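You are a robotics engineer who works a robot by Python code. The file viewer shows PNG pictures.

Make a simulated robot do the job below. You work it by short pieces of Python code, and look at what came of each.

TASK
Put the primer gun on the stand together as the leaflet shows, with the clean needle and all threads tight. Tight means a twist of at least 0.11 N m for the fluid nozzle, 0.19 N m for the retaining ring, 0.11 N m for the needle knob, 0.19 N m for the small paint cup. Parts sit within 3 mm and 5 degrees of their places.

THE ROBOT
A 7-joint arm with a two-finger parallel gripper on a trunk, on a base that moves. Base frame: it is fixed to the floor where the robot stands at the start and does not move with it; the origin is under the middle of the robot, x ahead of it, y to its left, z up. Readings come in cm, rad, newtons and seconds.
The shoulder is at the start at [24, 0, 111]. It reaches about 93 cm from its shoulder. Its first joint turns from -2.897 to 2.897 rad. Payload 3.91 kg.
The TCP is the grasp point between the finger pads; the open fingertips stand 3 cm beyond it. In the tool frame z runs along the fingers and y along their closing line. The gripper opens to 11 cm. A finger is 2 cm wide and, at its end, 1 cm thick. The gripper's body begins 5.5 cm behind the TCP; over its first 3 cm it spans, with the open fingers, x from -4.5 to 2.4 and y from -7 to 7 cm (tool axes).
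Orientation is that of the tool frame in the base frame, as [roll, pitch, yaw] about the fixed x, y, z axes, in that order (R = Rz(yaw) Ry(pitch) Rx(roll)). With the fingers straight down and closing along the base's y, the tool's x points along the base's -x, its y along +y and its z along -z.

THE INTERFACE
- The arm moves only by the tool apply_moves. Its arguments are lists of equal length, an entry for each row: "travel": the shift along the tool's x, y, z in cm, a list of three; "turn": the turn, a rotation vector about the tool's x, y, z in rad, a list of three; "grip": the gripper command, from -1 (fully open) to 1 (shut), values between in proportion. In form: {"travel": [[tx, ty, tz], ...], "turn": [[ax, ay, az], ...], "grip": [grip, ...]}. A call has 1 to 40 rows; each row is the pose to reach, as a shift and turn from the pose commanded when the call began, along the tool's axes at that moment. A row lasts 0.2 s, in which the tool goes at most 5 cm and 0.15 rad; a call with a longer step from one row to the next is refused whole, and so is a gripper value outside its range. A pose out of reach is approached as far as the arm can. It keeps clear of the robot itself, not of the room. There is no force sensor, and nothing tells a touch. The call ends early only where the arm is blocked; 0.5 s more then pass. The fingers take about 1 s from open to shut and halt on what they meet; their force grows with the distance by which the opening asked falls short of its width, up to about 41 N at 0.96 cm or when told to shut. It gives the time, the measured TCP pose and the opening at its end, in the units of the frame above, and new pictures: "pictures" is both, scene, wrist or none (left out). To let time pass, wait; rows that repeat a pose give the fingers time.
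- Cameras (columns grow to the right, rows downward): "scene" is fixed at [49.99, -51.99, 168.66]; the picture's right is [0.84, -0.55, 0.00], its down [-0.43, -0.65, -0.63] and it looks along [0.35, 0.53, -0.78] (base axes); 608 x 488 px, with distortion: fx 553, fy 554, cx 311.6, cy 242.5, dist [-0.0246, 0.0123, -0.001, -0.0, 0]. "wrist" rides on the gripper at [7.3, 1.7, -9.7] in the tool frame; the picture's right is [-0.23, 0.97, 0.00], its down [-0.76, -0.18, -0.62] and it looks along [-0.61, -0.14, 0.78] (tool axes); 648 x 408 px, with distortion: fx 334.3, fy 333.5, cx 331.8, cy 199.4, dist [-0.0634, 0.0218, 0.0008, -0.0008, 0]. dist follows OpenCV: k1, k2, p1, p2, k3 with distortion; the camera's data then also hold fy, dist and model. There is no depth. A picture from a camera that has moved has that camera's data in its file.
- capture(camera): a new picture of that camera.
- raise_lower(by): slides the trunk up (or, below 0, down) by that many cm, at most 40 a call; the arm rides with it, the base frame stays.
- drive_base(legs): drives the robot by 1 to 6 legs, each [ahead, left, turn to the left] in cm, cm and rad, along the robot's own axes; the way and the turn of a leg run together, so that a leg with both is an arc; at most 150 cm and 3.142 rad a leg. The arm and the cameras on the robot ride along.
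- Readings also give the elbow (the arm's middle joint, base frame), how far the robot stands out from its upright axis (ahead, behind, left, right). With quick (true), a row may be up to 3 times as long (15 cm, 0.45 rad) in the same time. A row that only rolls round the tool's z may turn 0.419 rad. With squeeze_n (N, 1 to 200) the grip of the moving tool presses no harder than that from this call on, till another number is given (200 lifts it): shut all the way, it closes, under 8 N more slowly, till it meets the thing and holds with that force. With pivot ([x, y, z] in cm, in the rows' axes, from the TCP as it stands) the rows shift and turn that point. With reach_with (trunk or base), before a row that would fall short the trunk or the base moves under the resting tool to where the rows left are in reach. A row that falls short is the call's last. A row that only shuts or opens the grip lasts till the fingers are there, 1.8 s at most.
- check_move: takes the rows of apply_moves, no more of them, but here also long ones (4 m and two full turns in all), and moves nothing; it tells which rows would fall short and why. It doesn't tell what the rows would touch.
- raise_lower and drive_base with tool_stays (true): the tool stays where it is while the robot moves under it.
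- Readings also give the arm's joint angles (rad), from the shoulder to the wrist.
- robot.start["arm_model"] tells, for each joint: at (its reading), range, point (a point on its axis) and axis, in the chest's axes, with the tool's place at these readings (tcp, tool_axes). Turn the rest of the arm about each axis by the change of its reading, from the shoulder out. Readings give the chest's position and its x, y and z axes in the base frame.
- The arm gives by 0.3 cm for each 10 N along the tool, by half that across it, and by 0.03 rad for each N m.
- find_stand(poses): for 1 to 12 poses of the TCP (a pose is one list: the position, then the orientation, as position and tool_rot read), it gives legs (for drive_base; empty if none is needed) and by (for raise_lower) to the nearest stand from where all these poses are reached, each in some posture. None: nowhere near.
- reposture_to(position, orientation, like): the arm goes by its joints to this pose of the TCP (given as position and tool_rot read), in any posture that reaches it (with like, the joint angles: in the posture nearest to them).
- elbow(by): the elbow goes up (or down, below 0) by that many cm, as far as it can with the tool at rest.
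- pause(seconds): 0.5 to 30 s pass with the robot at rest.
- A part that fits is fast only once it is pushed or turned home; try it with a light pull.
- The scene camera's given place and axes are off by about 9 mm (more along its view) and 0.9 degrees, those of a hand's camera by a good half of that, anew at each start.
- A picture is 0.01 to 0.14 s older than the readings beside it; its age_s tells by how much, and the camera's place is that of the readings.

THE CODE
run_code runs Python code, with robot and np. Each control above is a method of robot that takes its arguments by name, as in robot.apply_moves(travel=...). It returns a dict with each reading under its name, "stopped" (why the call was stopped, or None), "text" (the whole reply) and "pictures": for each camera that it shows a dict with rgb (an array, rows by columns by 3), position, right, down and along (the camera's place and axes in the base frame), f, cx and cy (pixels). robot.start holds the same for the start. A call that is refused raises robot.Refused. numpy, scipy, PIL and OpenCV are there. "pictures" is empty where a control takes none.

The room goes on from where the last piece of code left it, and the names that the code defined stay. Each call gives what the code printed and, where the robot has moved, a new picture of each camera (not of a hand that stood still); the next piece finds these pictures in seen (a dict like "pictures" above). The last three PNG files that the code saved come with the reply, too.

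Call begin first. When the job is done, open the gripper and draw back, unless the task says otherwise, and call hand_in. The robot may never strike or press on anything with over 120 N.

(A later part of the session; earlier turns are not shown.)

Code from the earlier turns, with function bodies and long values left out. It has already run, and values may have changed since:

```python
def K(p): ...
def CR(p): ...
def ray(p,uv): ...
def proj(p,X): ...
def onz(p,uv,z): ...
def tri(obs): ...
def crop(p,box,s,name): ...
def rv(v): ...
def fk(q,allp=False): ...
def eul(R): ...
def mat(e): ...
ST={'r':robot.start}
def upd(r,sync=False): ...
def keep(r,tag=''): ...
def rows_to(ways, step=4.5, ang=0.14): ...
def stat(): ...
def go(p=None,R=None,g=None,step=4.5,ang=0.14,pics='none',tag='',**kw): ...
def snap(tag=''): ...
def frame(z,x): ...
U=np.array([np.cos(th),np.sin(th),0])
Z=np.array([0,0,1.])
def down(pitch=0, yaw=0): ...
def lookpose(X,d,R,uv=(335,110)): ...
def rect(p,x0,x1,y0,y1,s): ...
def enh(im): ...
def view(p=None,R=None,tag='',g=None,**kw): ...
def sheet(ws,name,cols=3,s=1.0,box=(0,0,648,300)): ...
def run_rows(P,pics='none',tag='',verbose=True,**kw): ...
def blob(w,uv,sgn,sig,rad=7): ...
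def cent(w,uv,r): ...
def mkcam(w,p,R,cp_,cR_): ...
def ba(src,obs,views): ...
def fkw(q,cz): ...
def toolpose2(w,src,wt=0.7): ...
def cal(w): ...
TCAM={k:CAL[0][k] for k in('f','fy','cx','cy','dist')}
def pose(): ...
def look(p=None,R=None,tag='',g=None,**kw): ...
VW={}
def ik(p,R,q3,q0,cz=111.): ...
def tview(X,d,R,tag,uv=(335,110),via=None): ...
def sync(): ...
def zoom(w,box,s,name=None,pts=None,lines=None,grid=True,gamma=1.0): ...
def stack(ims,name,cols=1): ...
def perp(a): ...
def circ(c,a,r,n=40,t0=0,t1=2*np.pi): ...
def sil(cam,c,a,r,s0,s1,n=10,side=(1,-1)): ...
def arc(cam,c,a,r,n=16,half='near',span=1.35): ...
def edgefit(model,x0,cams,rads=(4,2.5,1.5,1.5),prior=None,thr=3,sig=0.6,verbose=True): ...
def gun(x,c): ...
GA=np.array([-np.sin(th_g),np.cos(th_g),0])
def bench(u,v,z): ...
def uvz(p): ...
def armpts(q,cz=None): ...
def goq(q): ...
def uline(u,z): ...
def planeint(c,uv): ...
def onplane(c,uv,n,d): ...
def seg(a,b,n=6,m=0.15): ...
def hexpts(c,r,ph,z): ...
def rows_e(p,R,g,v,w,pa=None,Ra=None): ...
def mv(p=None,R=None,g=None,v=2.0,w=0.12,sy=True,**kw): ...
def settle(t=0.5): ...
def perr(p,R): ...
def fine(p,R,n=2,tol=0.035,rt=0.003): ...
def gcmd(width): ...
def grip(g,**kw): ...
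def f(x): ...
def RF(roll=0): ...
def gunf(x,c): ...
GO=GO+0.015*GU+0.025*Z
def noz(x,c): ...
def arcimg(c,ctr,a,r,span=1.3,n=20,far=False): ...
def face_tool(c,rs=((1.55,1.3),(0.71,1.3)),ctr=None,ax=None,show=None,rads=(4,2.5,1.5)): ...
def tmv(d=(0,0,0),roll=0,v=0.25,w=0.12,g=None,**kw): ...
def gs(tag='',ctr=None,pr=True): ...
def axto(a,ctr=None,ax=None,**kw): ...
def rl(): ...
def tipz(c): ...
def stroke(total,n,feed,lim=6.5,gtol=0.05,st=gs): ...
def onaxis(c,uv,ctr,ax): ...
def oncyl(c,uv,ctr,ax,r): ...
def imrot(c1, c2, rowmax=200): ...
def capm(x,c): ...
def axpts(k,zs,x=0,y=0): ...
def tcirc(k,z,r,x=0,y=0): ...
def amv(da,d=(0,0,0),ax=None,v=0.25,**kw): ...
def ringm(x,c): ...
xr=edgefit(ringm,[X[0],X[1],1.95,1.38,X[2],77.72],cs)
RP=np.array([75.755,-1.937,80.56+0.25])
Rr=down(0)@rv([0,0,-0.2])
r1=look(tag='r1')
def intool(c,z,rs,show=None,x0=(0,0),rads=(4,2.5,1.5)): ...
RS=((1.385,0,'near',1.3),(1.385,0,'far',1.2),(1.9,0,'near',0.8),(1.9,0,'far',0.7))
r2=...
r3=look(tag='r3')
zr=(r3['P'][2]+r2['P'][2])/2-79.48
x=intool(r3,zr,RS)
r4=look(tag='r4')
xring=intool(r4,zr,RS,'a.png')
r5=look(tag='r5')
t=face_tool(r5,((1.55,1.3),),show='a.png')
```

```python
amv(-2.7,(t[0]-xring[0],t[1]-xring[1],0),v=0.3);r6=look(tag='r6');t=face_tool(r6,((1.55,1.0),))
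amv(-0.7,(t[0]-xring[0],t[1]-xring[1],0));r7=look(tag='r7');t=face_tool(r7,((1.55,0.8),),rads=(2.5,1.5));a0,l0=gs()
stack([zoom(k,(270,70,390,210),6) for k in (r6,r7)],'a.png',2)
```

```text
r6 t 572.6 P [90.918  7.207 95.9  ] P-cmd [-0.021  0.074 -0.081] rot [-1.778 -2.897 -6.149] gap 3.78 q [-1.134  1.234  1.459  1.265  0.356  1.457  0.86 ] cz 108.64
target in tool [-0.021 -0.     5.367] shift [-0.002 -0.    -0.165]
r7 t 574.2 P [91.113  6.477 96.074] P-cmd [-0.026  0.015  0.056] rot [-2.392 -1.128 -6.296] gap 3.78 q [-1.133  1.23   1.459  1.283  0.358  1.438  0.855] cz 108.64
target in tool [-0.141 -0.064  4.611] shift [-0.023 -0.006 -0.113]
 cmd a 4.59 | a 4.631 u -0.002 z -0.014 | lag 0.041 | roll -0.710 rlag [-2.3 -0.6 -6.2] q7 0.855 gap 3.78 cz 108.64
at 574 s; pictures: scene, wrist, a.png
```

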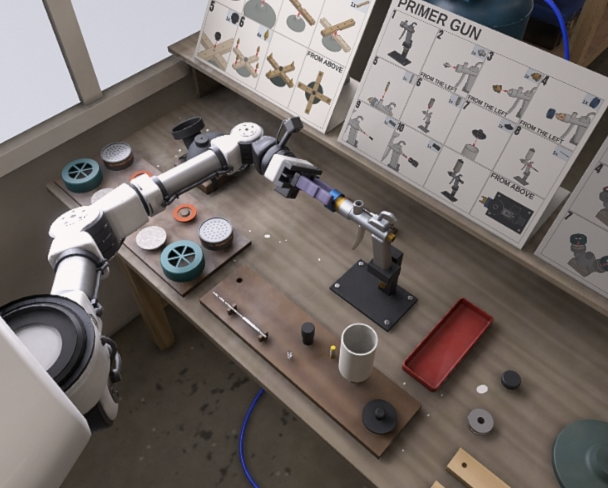

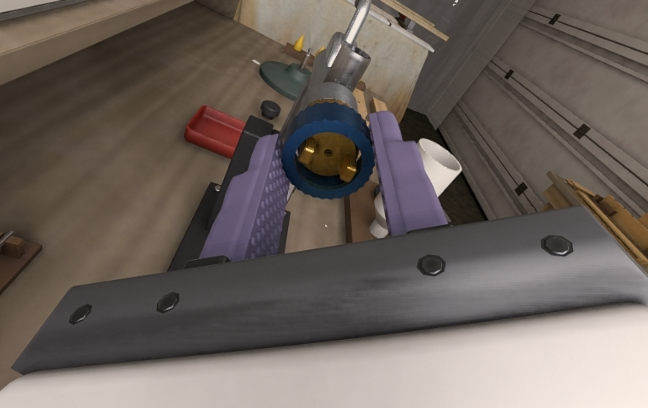

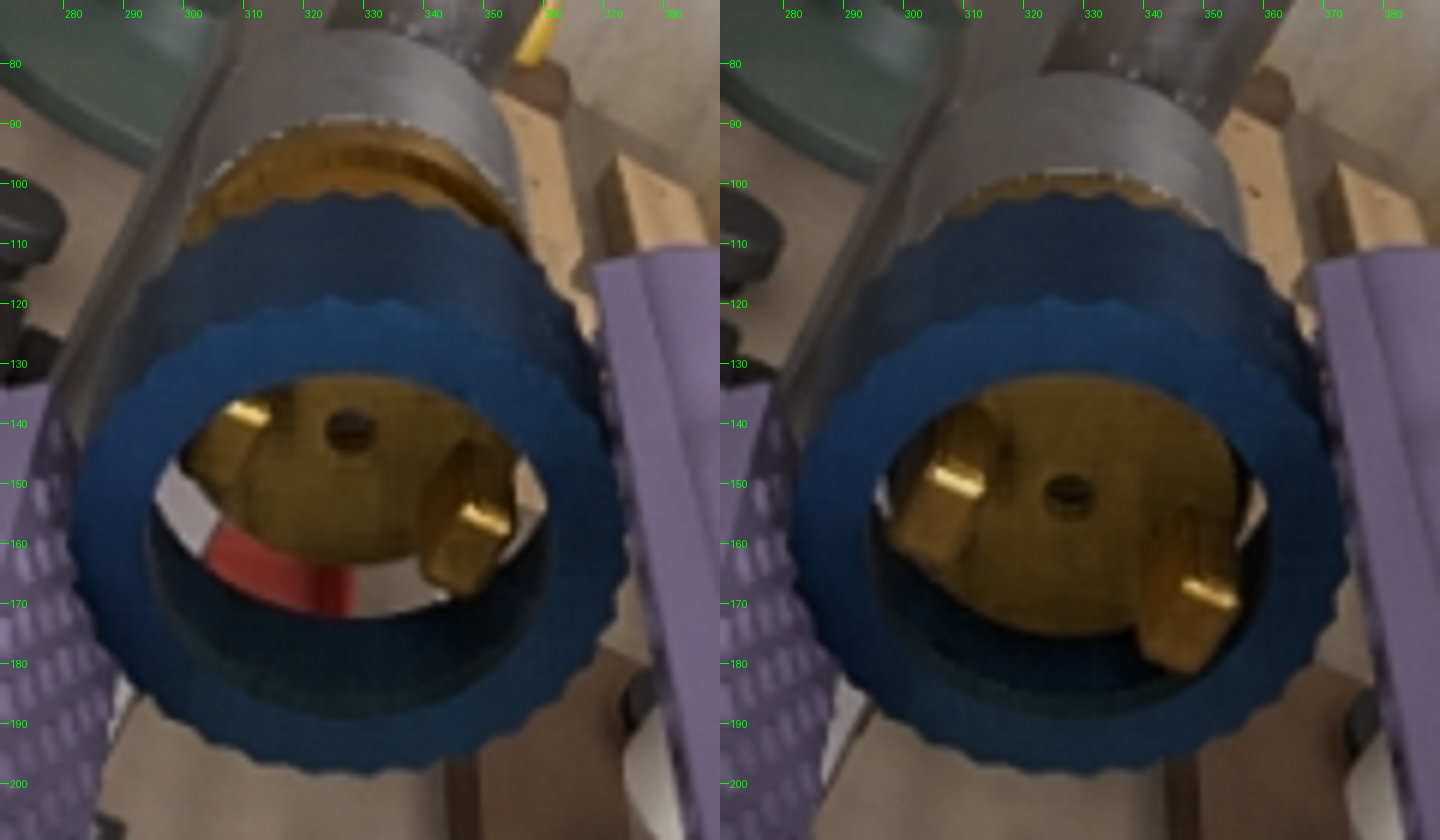

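```python
amv(-0.2,(-0.05,-0.03,0));settle();a0,l0=gs()
for k in range(14):
    amv(-0.18,v=0.09);settle();a_,l=gs(str(k))
    if l-0.03>0.24: break
r8=look(tag='r8');zoom(r8,(260,70,400,220),6,'a.png')
```

```text
cmd a 4.39 | a 4.426 u 0.078 z -0.068 | lag 0.036 | roll -0.709 rlag [-2.3 -1.7 -5.8] q7 0.855 gap 3.78 cz 108.64
0 cmd a 4.21 | a 4.348 u 0.091 z -0.051 | lag 0.137 | roll -0.710 rlag [-1.2 -1.6 -6.4] q7 0.853 gap 3.78 cz 108.64
1 cmd a 4.03 | a 4.119 u -0.027 z -0.053 | lag 0.088 | roll -0.710 rlag [-2.2 -3.  -6.5] q7 0.852 gap 3.78 cz 108.64
2 cmd a 3.85 | a 3.822 u 0.072 z -0.007 | lag -0.028 | roll -0.709 rlag [-3.5 -1.3 -5.3] q7 0.852 gap 3.78 cz 108.64
3 cmd a 3.67 | a 3.881 u 0.078 z 0.001 | lag 0.211 | roll -0.708 rlag [-1.8  0.6 -5. ] q7 0.852 gap 3.78 cz 108.64
4 cmd a 3.49 | a 3.881 u 0.078 z 0.001 | lag 0.391 | roll -0.710 rlag [-1.7  0.7 -6.6] q7 0.850 gap 3.78 cz 108.64
r8 t 582.9 P [91.342  5.781 96.015] P-cmd [-0.067  0.385  0.054] rot [-1.818  0.663 -6.635] gap 3.78 q [-1.131  1.225  1.459  1.3    0.363  1.419  0.85 ] cz 108.64
at 583 s; pictures: scene, wrist, a.png
```

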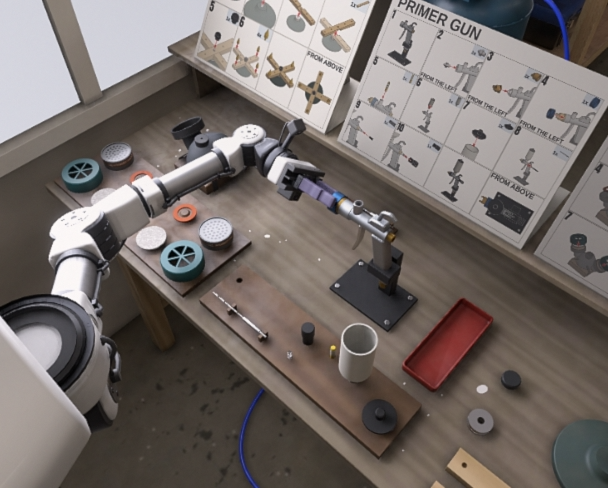

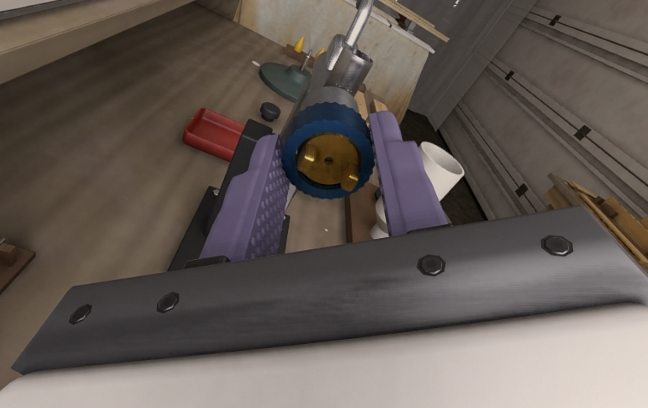

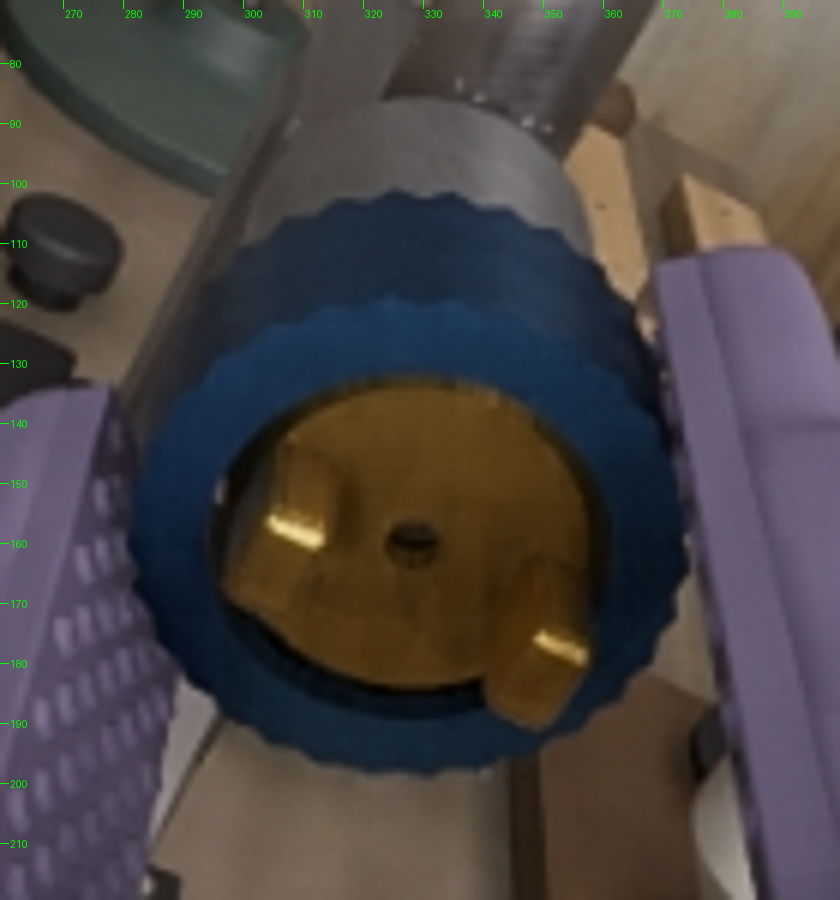

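```python
CS=((1.2,0,'far',0.6),(1.2,0,'near',0.9),(0.19,0,'far',1.5),(0.19,0,'near',1.5))
def capoff(c,show=None):
    z=(c['P']-GO)@GA-2.2
    T_=dict(TCAM);T_['rgb']=c['rgb'];ez=np.array([0,0,1.])
    mdl=lambda x,c:[arc(c,np.array([x[0],x[1],x[2]]),ez,r,20,h,sp) for r,dz,h,sp in CS]
    x=edgefit(mdl,[-0.06,0,z],[T_],rads=(3,2,1.5),prior=lambda x:np.array([(x[2]-z)*100]),verbose=False);print('cap in tool',x)
    if show: zoom(T_,(280,115,380,205),9,show,lines=mdl(x,T_))
    return x
x8=capoff(r8,'a.png');intool(r8,zr,RS,x0=xring)
amv(0.5,v=0.2);r9=look(tag='r9');gs();x9=capoff(r9,'b.png');intool(r9,zr,RS,x0=xring)
```

```text
cap in tool [-0.152 -0.015  1.678]
in tool [-0.072 -0.008]
r9 t 584.5 P [91.319  5.918 95.958] P-cmd [ 0.037  0.039 -0.003] rot [-2.43  -2.487 -5.683] gap 3.78 q [-1.129  1.225  1.457  1.293  0.365  1.426  0.852] cz 108.64
 cmd a 3.99 | a 4.043 u 0.087 z -0.094 | lag 0.053 | roll -0.709 rlag [-2.4 -2.  -5.6] q7 0.852 gap 3.78 cz 108.64
cap in tool [-0.133  0.005  1.818]
in tool [-0.074 -0.009]
at 585 s; pictures: scene, wrist, a.png, b.png
```

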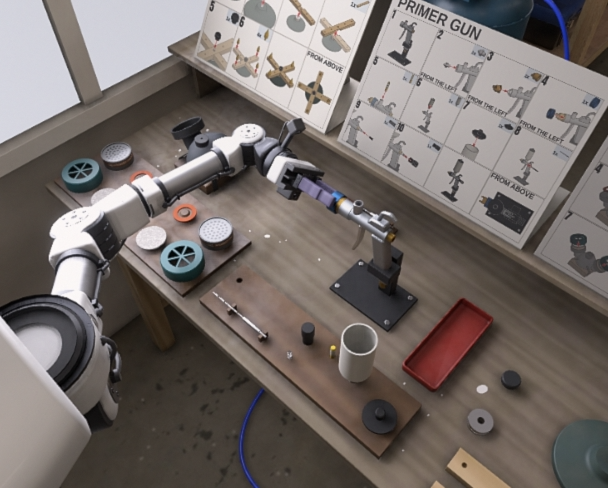

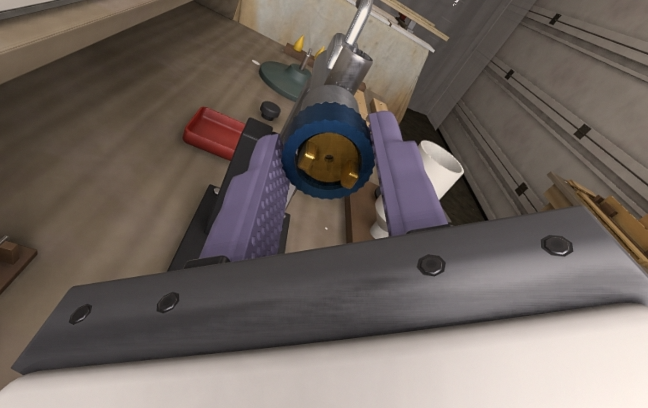

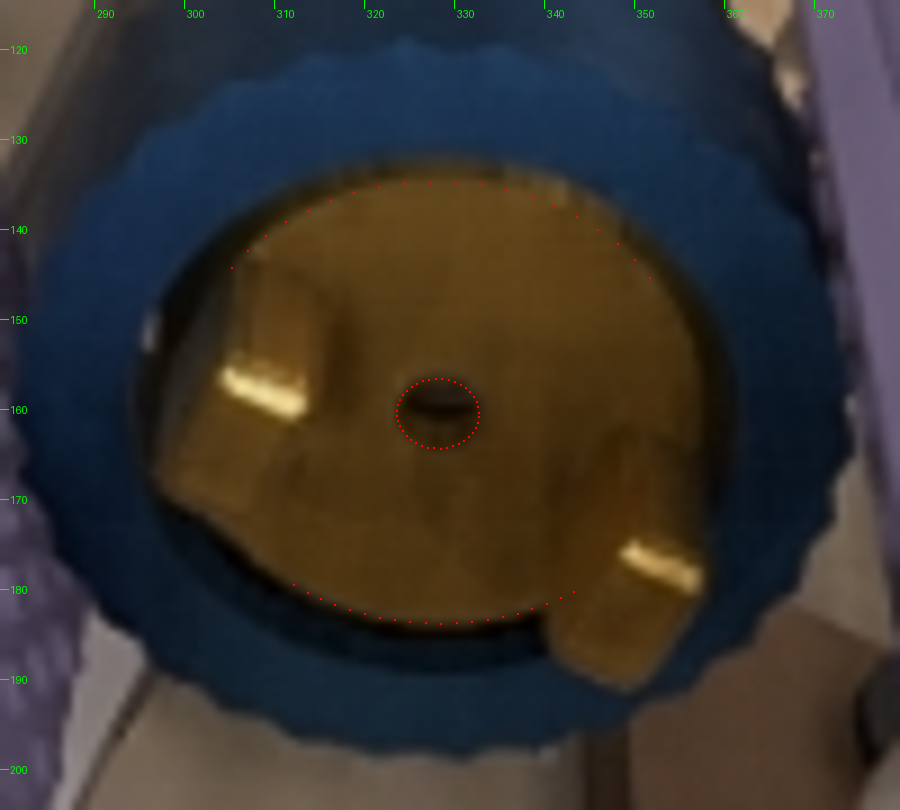

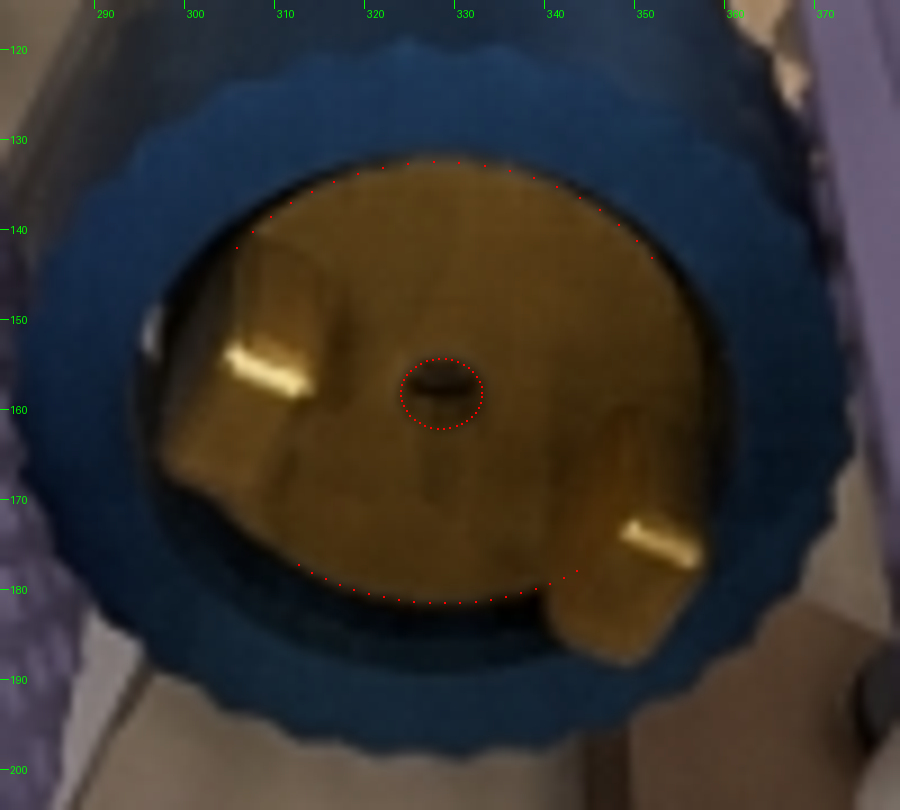

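```python
def wiggle(da,rad=0.08,n=10,ax=None,turns=1,roll=0):
    ax=GA if ax is None else ax;p0,R0=ST['cp'].copy(),ST['cR'].copy();b1,b2=perp(ax);rows=[]
    for k in range(1,n+1):
        ph=2*np.pi*turns*k/n;r_=rad*(k<n)
        rows.append((p0+ax*da*k/n+r_*(np.cos(ph)*b1+np.sin(ph)*b2),R0@rv([0,0,roll*k/n]),ST['g']))
    run_rows(rows,verbose=False);settle()
amv(-0.1,(-0.07,0.0,0));settle();gs()
for k in range(10):
    amv(-0.16,v=0.08);settle();a_,l=gs(str(k))
    if l>0.2:
        wiggle(0,0.1);a_,l=gs('wiggled')
        if l>0.2: break
r10=look(tag='r10');zoom(r10,(260,70,400,220),6,'a.png')
```

```text
cmd a 3.89 | a 3.957 u -0.005 z -0.195 | lag 0.067 | roll -0.709 rlag [-3.1 -1.  -6.1] q7 0.852 gap 3.78 cz 108.64
0 cmd a 3.73 | a 3.876 u 0.011 z -0.070 | lag 0.146 | roll -0.709 rlag [-3.2  0.  -6.1] q7 0.850 gap 3.78 cz 108.64
1 cmd a 3.57 | a 3.830 u 0.005 z -0.069 | lag 0.260 | roll -0.703 rlag [ 1.   1.8 -0.1] q7 0.853 gap 3.78 cz 108.64
wiggled cmd a 3.57 | a 3.801 u -0.014 z -0.081 | lag 0.231 | roll -0.704 rlag [ 1.5 -0.1 -0.4] q7 0.852 gap 3.78 cz 108.64
r10 t 591.2 P [91.302  5.69  96.01 ] P-cmd [-0.042  0.228  0.102] rot [ 1.554 -0.194 -0.374] gap 3.78 q [-1.134  1.222  1.457  1.307  0.37   1.414  0.852] cz 108.64
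at 591 s; pictures: scene, wrist, a.png
```

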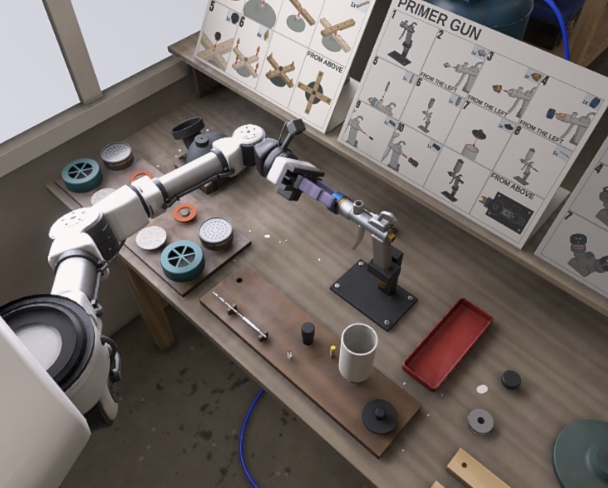

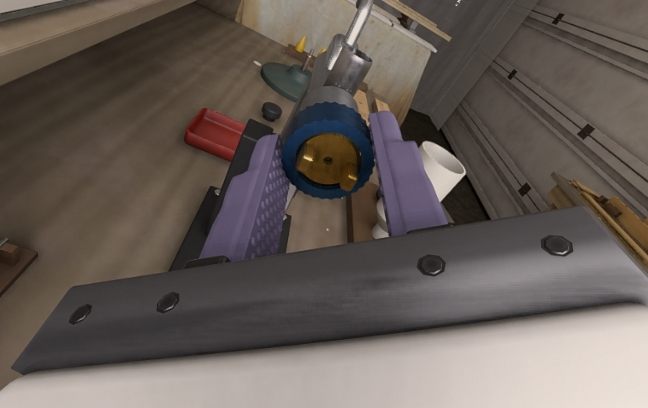

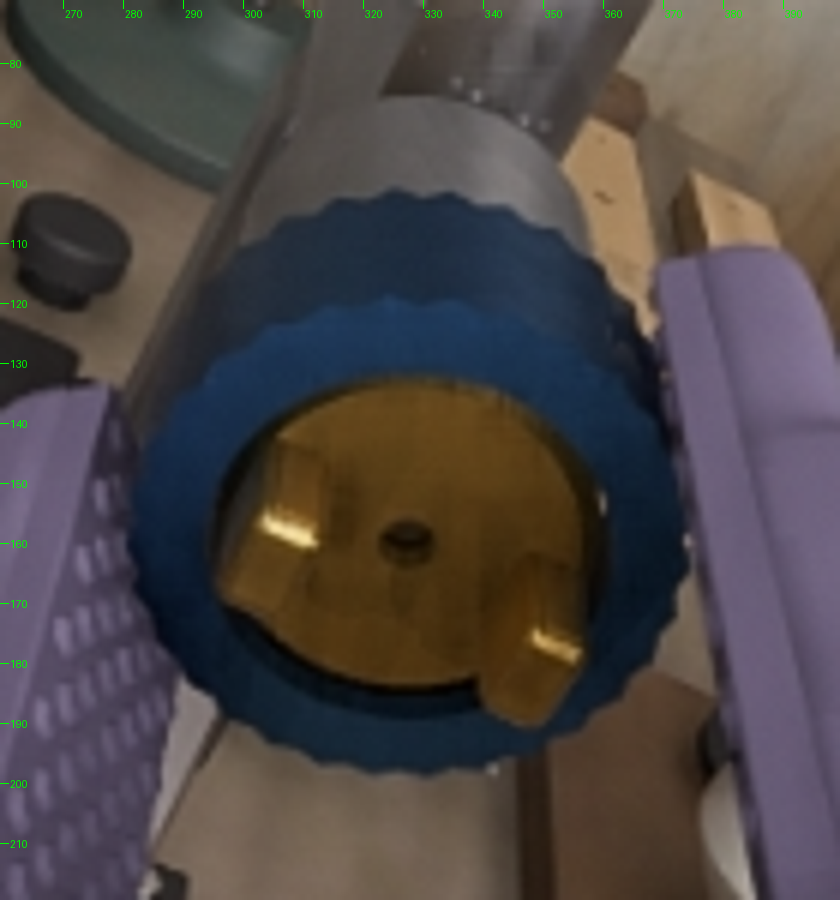

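```python
x10=capoff(r10);intool(r10,zr,RS,x0=xring)
sc=robot.capture(camera='scene')['pictures']['scene'];zoom(sc,(305,175,370,230),14,'a.png')
# ring's inner profile from the picture in hand
T4=dict(TCAM);T4['rgb']=r4['rgb'];ez=np.array([0,0,1.]);c0_=np.array([xring[0],xring[1],0])
zoom(T4,(275,95,380,205),9,'b.png',lines=[circ(c0_+ez*1.4,ez,1.385),circ(c0_+ez*3.17,ez,1.6),circ(c0_+ez*3.17,ez,1.9)],gamma=0.5)
zoom(VW['r9'],(285,150,370,200),12,'c.png',gamma=0.45)
```

```text
cap in tool [-0.087 -0.036  1.601]
in tool [-0.072 -0.005]
at 591 s; pictures: a.png, b.png, c.png
```

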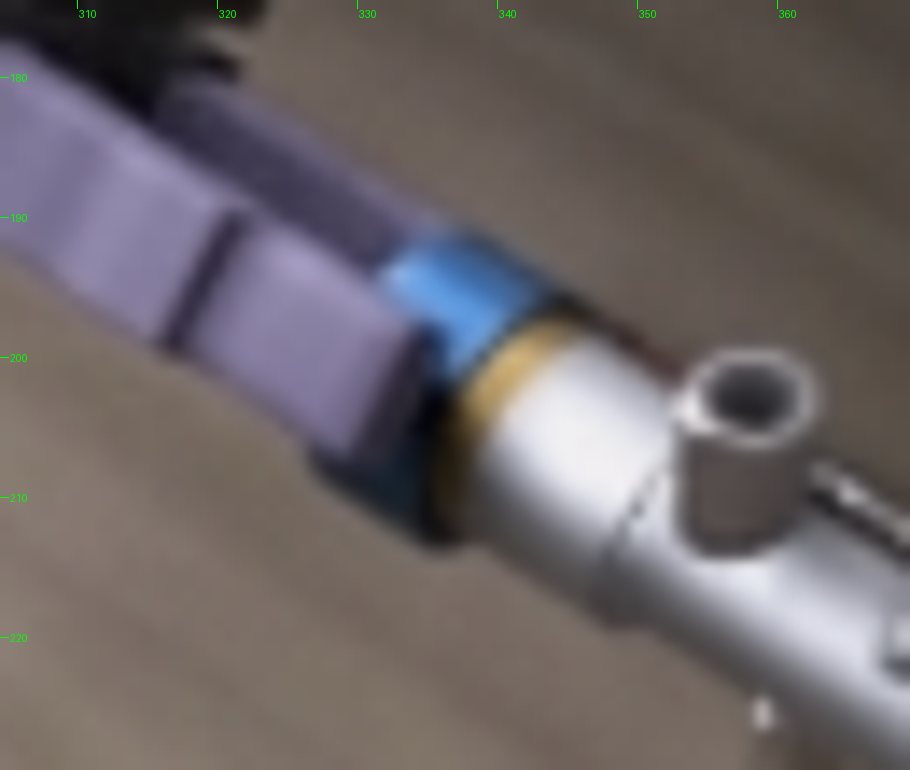

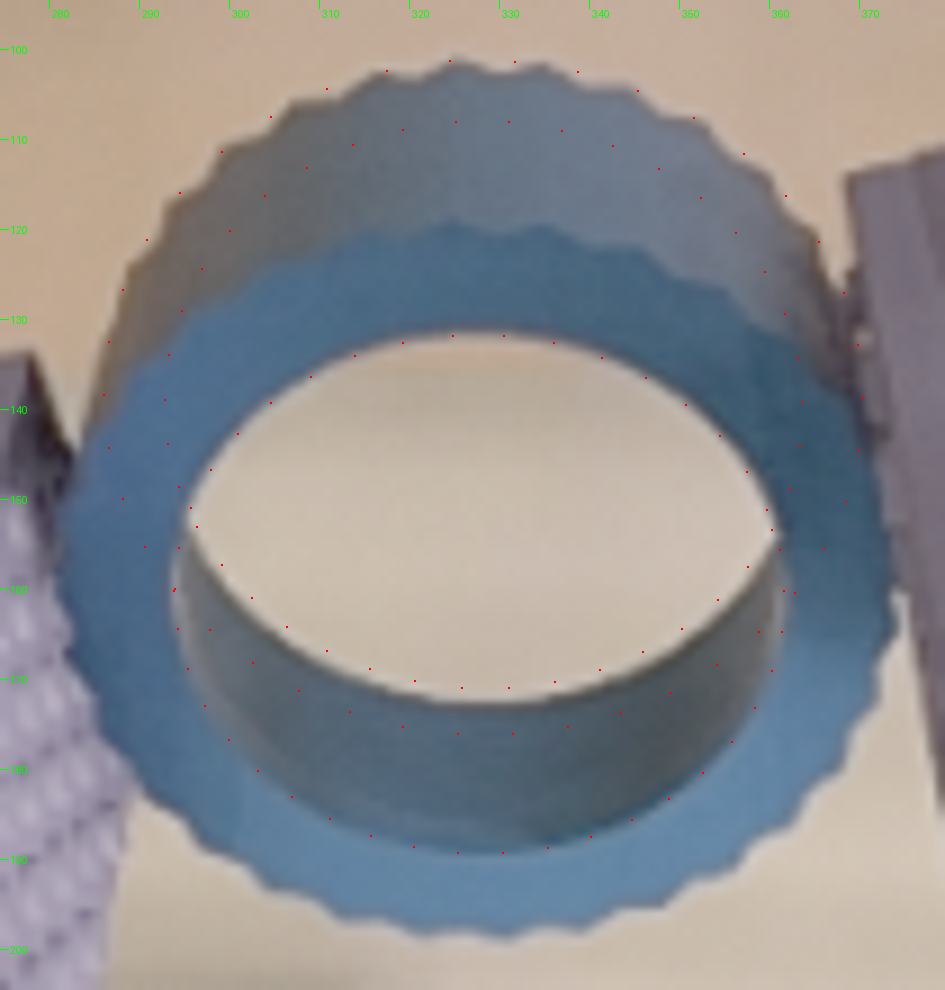

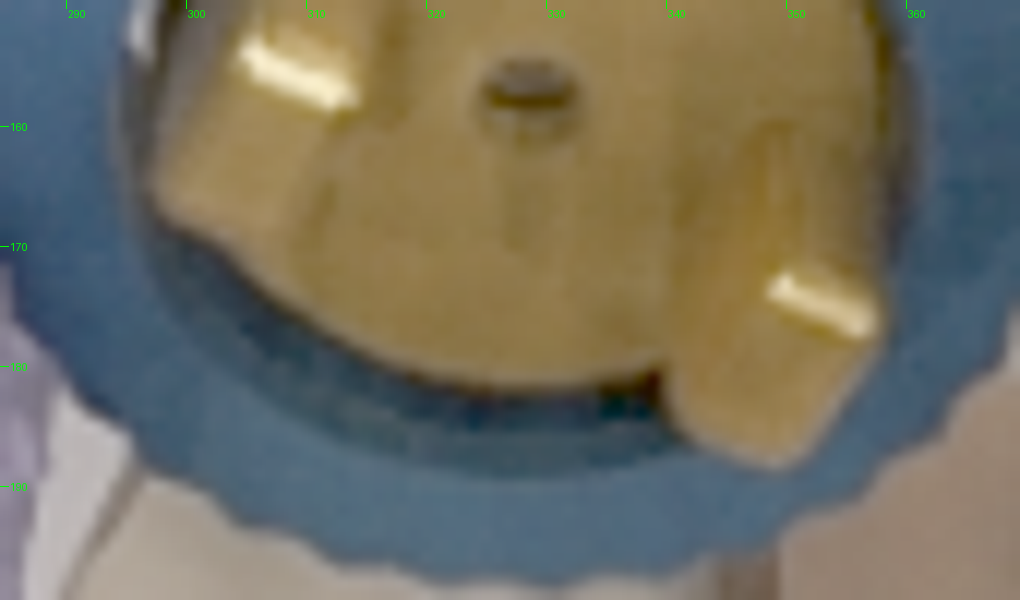

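```python
def spiral(rmax=0.2,n=36,turns=3,ax=None,da=0,roll=0):
    ax=GA if ax is None else ax;p0,R0=ST['cp'].copy(),ST['cR'].copy();b1,b2=perp(ax);rows=[]
    for k in range(1,n+1):
        ph=2*np.pi*turns*k/n;r_=rmax*min(1,k/(0.75*n))*min(1,(n-k)/3)
        rows.append((p0+ax*da*k/n+r_*(np.cos(ph)*b1+np.sin(ph)*b2),R0@rv([0,0,roll*np.sin(2*np.pi*2*k/n)]),ST['g']))
    run_rows(rows,verbose=False);settle()
amv(0.1,(0,-0.02,0));settle();gs('light')
spiral(0.2);gs('spiral')
for k in range(2):
    amv(-0.12,v=0.08);settle();a_,l=gs(str(k))
r11=look(tag='r11');x11=capoff(r11,'a.png')
```

```text
light cmd a 3.67 | a 3.798 u -0.001 z -0.064 | lag 0.128 | roll -0.703 rlag [ 0.9 -0.3  0.8] q7 0.853 gap 3.78 cz 108.64
spiral cmd a 3.67 | a 3.713 u 0.051 z -0.118 | lag 0.043 | roll -0.704 rlag [ 3.2 -1.4 -0.8] q7 0.859 gap 3.78 cz 108.59
0 cmd a 3.55 | a 3.574 u -0.022 z -0.183 | lag 0.024 | roll -0.704 rlag [ 3.1 -2.  -1. ] q7 0.859 gap 3.78 cz 108.59
1 cmd a 3.43 | a 3.429 u -0.043 z -0.115 | lag -0.001 | roll -0.705 rlag [ 1.8 -3.  -1.7] q7 0.857 gap 3.78 cz 108.59
r11 t 602.9 P [91.375  5.316 95.949] P-cmd [-0.019 -0.014  0.055] rot [ 1.705 -3.019 -1.726] gap 3.78 q [-1.134  1.23   1.47   1.316  0.36   1.403  0.857] cz 108.59
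cap in tool [-0.065 -0.044  1.221]
at 603 s; pictures: scene, wrist, a.png
```

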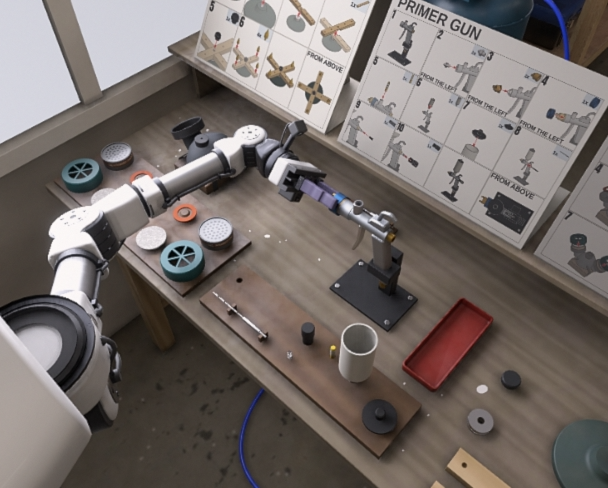

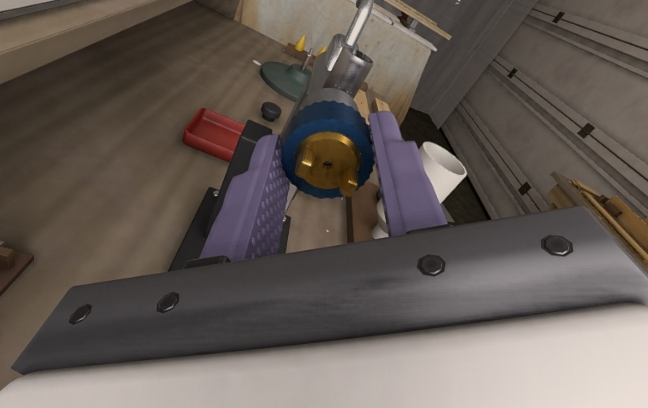

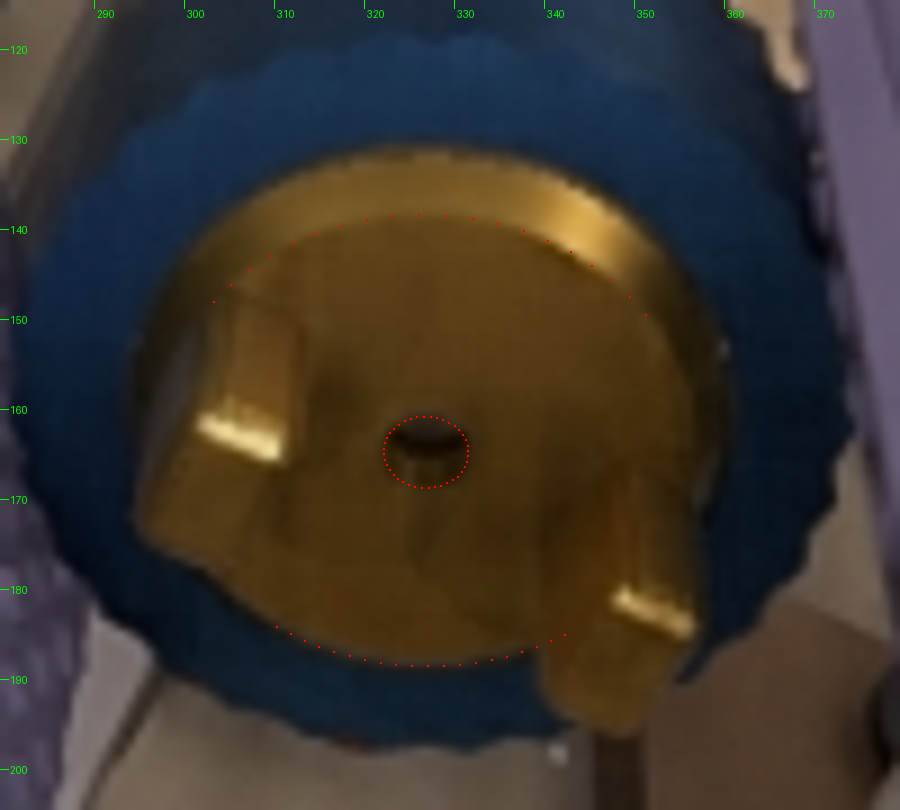

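```python
for k in range(12):
    amv(-0.15,v=0.08);settle();a_,l=gs(str(k))
    if l>0.15:
        spiral(0.12,20,2);a_,l=gs('spiral')
        if l>0.15: break
r12=look(tag='r12');zoom(r12,(260,70,400,220),6,'a.png')
```

```text
0 cmd a 3.28 | a 3.345 u -0.007 z -0.166 | lag 0.064 | roll -0.704 rlag [ 3.  -2.9 -1. ] q7 0.857 gap 3.78 cz 108.59
1 cmd a 3.13 | a 3.199 u -0.018 z -0.090 | lag 0.069 | roll -0.705 rlag [ 2.5 -2.2 -2.1] q7 0.855 gap 3.78 cz 108.59
2 cmd a 2.98 | a 3.059 u -0.036 z -0.057 | lag 0.079 | roll -0.704 rlag [ 1.4 -2.5 -0.6] q7 0.855 gap 3.77 cz 108.59
3 cmd a 2.83 | a 2.953 u 0.023 z -0.090 | lag 0.123 | roll -0.704 rlag [ 3.7 -0.5 -0.7] q7 0.855 gap 3.77 cz 108.59
4 cmd a 2.68 | a 2.847 u -0.004 z -0.126 | lag 0.166 | roll -0.704 rlag [ 2.6  0.8 -0.3] q7 0.855 gap 3.77 cz 108.59
spiral cmd a 2.68 | a 2.857 u 0.005 z -0.106 | lag 0.177 | roll -0.702 rlag [ 5.7 -0.1  1. ] q7 0.853 gap 3.77 cz 108.59
r12 t 614.3 P [91.582  4.772 95.998] P-cmd [-0.003  0.168  0.103] rot [6.677 0.838 1.183] gap 3.77 q [-1.134  1.225  1.468  1.332  0.367  1.382  0.853] cz 108.59
at 614 s; pictures: scene, wrist, a.png
```

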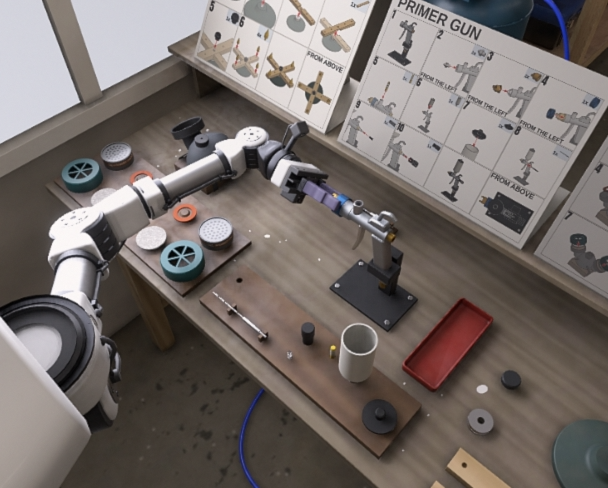

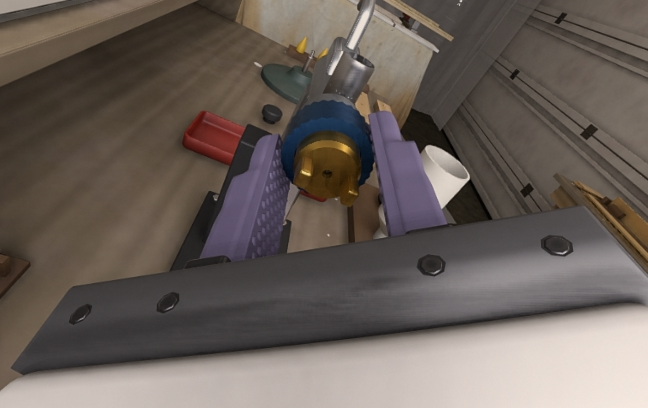

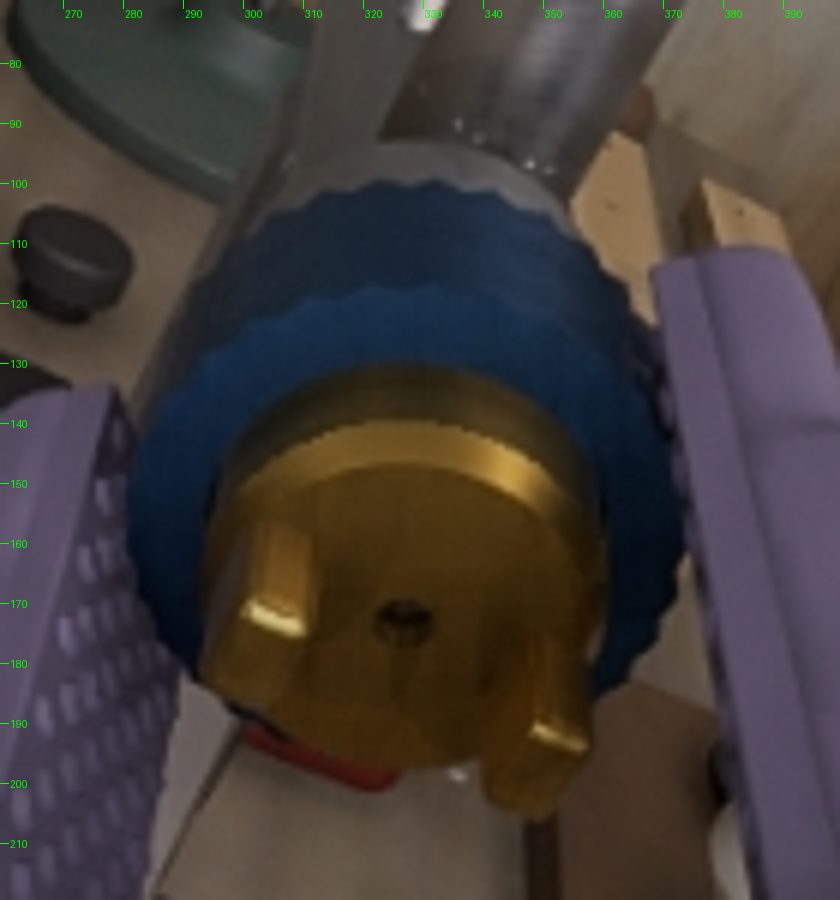

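```python
mv(ST['cp']+Z*0.06-GA*0.1,sy=False,v=0.1);settle();gs()
for k in range(3):
    tmv([0,0,0.02],roll=0.698,w=0.1);settle();gs(str(k))
for k in range(4):
    amv(0.14);settle();gs('pull')
r13=look(tag='r13');zoom(r13,(260,70,400,220),6,'a.png')
```

```text
cmd a 2.58 | a 2.830 u 0.020 z -0.021 | lag 0.250 | roll -0.702 rlag [6.6 0.4 0.9] q7 0.853 gap 3.77 cz 108.71
0 cmd a 2.56 | a 2.816 u -0.018 z -0.009 | lag 0.256 | roll -0.011 rlag [ 3.5  0.3 -5.9] q7 1.443 gap 3.71 cz 108.76
1 cmd a 2.54 | a 2.839 u -0.052 z 0.005 | lag 0.299 | roll 0.684 rlag [ 3.7 -2.4 -8.4] q7 2.056 gap 3.71 cz 108.77
2 cmd a 2.52 | a 2.792 u -0.078 z -0.016 | lag 0.271 | roll 1.388 rlag [ 0.4 -1.2 -2.4] q7 2.697 gap 3.71 cz 108.80
pull cmd a 2.66 | a 2.792 u -0.094 z -0.019 | lag 0.131 | roll 1.388 rlag [ 0.1 -0.5 -2.4] q7 2.697 gap 3.71 cz 108.80
pull cmd a 2.80 | a 2.789 u -0.079 z -0.010 | lag -0.011 | roll 1.389 rlag [ 0.4  0.7 -1.2] q7 2.698 gap 3.71 cz 108.80
pull cmd a 2.94 | a 2.834 u -0.076 z -0.001 | lag -0.107 | roll 1.391 rlag [-0.5 -2.  -0.1] q7 2.698 gap 3.71 cz 108.80
pull cmd a 3.08 | a 2.875 u -0.088 z -0.010 | lag -0.205 | roll 1.389 rlag [ 0.7 -0.9 -1.2] q7 2.698 gap 3.71 cz 108.80
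r13 t 627.3 P [91.455  4.744 96.038] P-cmd [-0.029 -0.248  0.083] rot [ 0.596 -1.08  -1.401] gap 3.71 q [-1.03   0.942  1.038  1.33   0.771  1.548  2.698] cz 108.8
at 627 s; pictures: scene, wrist, a.png
```

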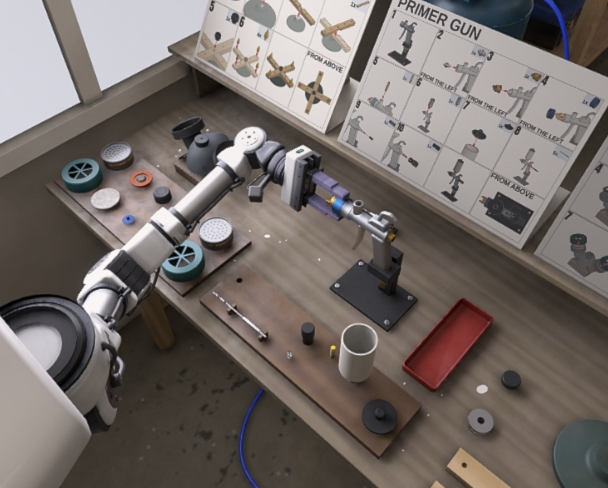

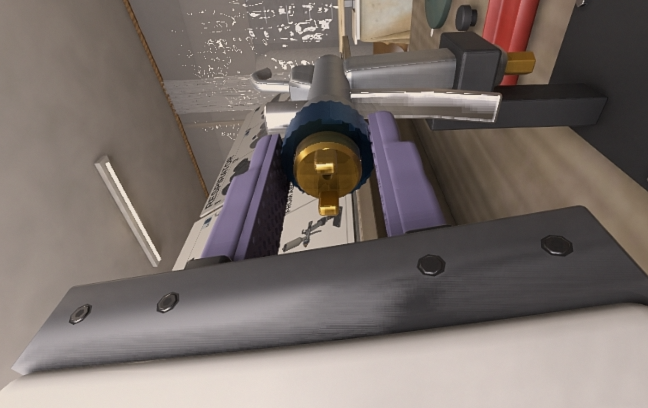

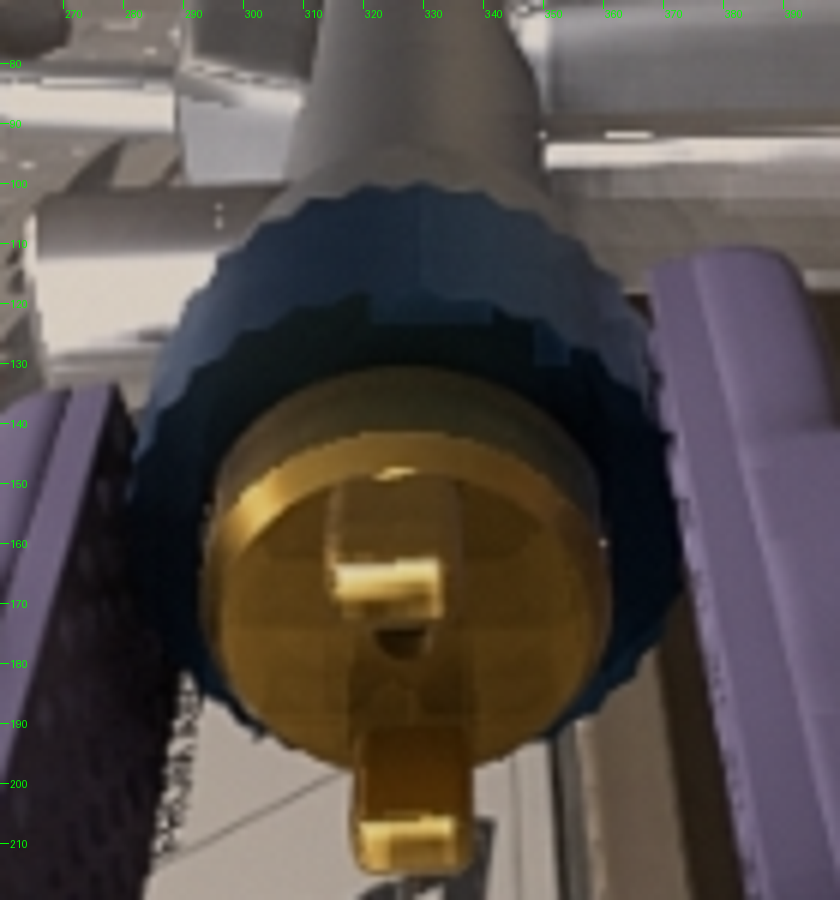

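```python
def ringa(c):
    # ring's front face distance from the gun face, using the cap as the lateral reference
    T_=dict(TCAM);T_['rgb']=c['rgb'];ez=np.array([0,0,1.]);z=(c['P']-GO)@GA
    def mdl(x,c):
        o=np.array([x[0],x[1],0])
        return [arc(c,o+ez*(z-2.2),ez,1.2,14,'near',0.7),arc(c,o+ez*(z-2.2),ez,1.2,14,'far',0.5),arc(c,o+ez*(z-x[2]+1.77),ez,1.88,24,'near',0.7)]
    x=edgefit(mdl,[-0.05,0,ST.get('ra',1.4)],[T_],rads=(3,2,1.5),verbose=False);ST['ra']=x[2]
    return x,zoom(T_,(270,85,390,220),4,lines=mdl(x,T_))
amv(-0.3);ims=[]
for i in range(2):
    grip(gcmd(5.0));a_,l=gs(pr=False);mv(ST['cp']+GA*(ST.get('ra',1.4)+1.4-a_),ST['cR']@rv([0,0,-2.094]),w=0.14,sy=False)
    c=look(tag='r');x,im=ringa(c);ims.append(im);print('cap xy, ring a',x)
    tmv([0.7*(x[0]+0.03),0.7*x[1],0]);settle();gs('open')
    grip(1,squeeze_n=14);gs('shut')
    res=stroke(2.094,4,0.06,lim=12,gtol=0.2)
    c=look(tag='r');x,im=ringa(c);ims.append(im);print('cap xy, ring a',x)
stack(ims,'a.png',4)
```

```text
gap 5.0
r t 633.7 P [91.594  4.634 95.946] P-cmd [ 0.026 -0.035 -0.009] rot [ 1.128 -4.121 -1.093] gap 5.0 q [-1.129  1.223  1.463  1.33   0.37   1.389  0.848] cz 108.52
cap xy, ring a [-0.121 -0.068  1.014]
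open cmd a 2.75 | a 2.734 u 0.003 z -0.217 | lag -0.012 | roll -0.704 rlag [ 0.9 -5.4 -0.7] q7 0.850 gap 5.00 cz 108.52
gap 3.75
shut cmd a 2.75 | a 2.682 u -0.008 z -0.143 | lag -0.064 | roll -0.708 rlag [-1.7 -2.5 -4.7] q7 0.846 gap 3.75 cz 108.52
end [-5.1 -0.9 -3.7 -2.4] cmd a 2.69 | a 2.665 u 0.014 z -0.037 | lag -0.022 | roll 1.388 rlag [-0.1 -2.2 -2.4] q7 2.695 gap 3.75 cz 108.84
r t 645.6 P [91.592  4.587 95.984] P-cmd [ 0.013 -0.022  0.108] rot [-0.163 -2.501 -2.544] gap 3.75 q [-1.026  0.939  1.035  1.332  0.777  1.545  2.695] cz 108.84
cap xy, ring a [-0.04  -0.044  0.97 ]
gap 5.04
r t 651.2 P [91.634  4.36  95.985] P-cmd [-0.014  0.017  0.109] rot [ 3.168  5.699 -3.508] gap 5.04 q [-1.133  1.211  1.457  1.342  0.379  1.375  0.84 ] cz 108.63
cap xy, ring a [-0.046 -0.025  1.014]
open cmd a 2.41 | a 2.429 u -0.017 z -0.075 | lag 0.017 | roll -0.707 rlag [ 2.8  6.2 -3.6] q7 0.840 gap 5.04 cz 108.63
gap 3.75
shut cmd a 2.41 | a 2.435 u -0.053 z -0.080 | lag 0.024 | roll -0.706 rlag [-0.2  3.6 -2.8] q7 0.841 gap 3.75 cz 108.63
end [-3.2 -6.2 -3.  -5. ] cmd a 2.35 | a 2.372 u 0.010 z -0.015 | lag 0.021 | roll 1.386 rlag [ 2.3 -6.2 -5. ] q7 2.690 gap 3.74 cz 108.93
r t 663.2 P [91.673  4.3   96.056] P-cmd [0.004 0.013 0.2  ] rot [ 2.257 -6.263 -4.99 ] gap 3.74 q [-1.028  0.937  1.04   1.342  0.777  1.532  2.69 ] cz 108.93
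cap xy, ring a [-0.037 -0.053  0.883]
at 663 s; pictures: scene, wrist, a.png
```

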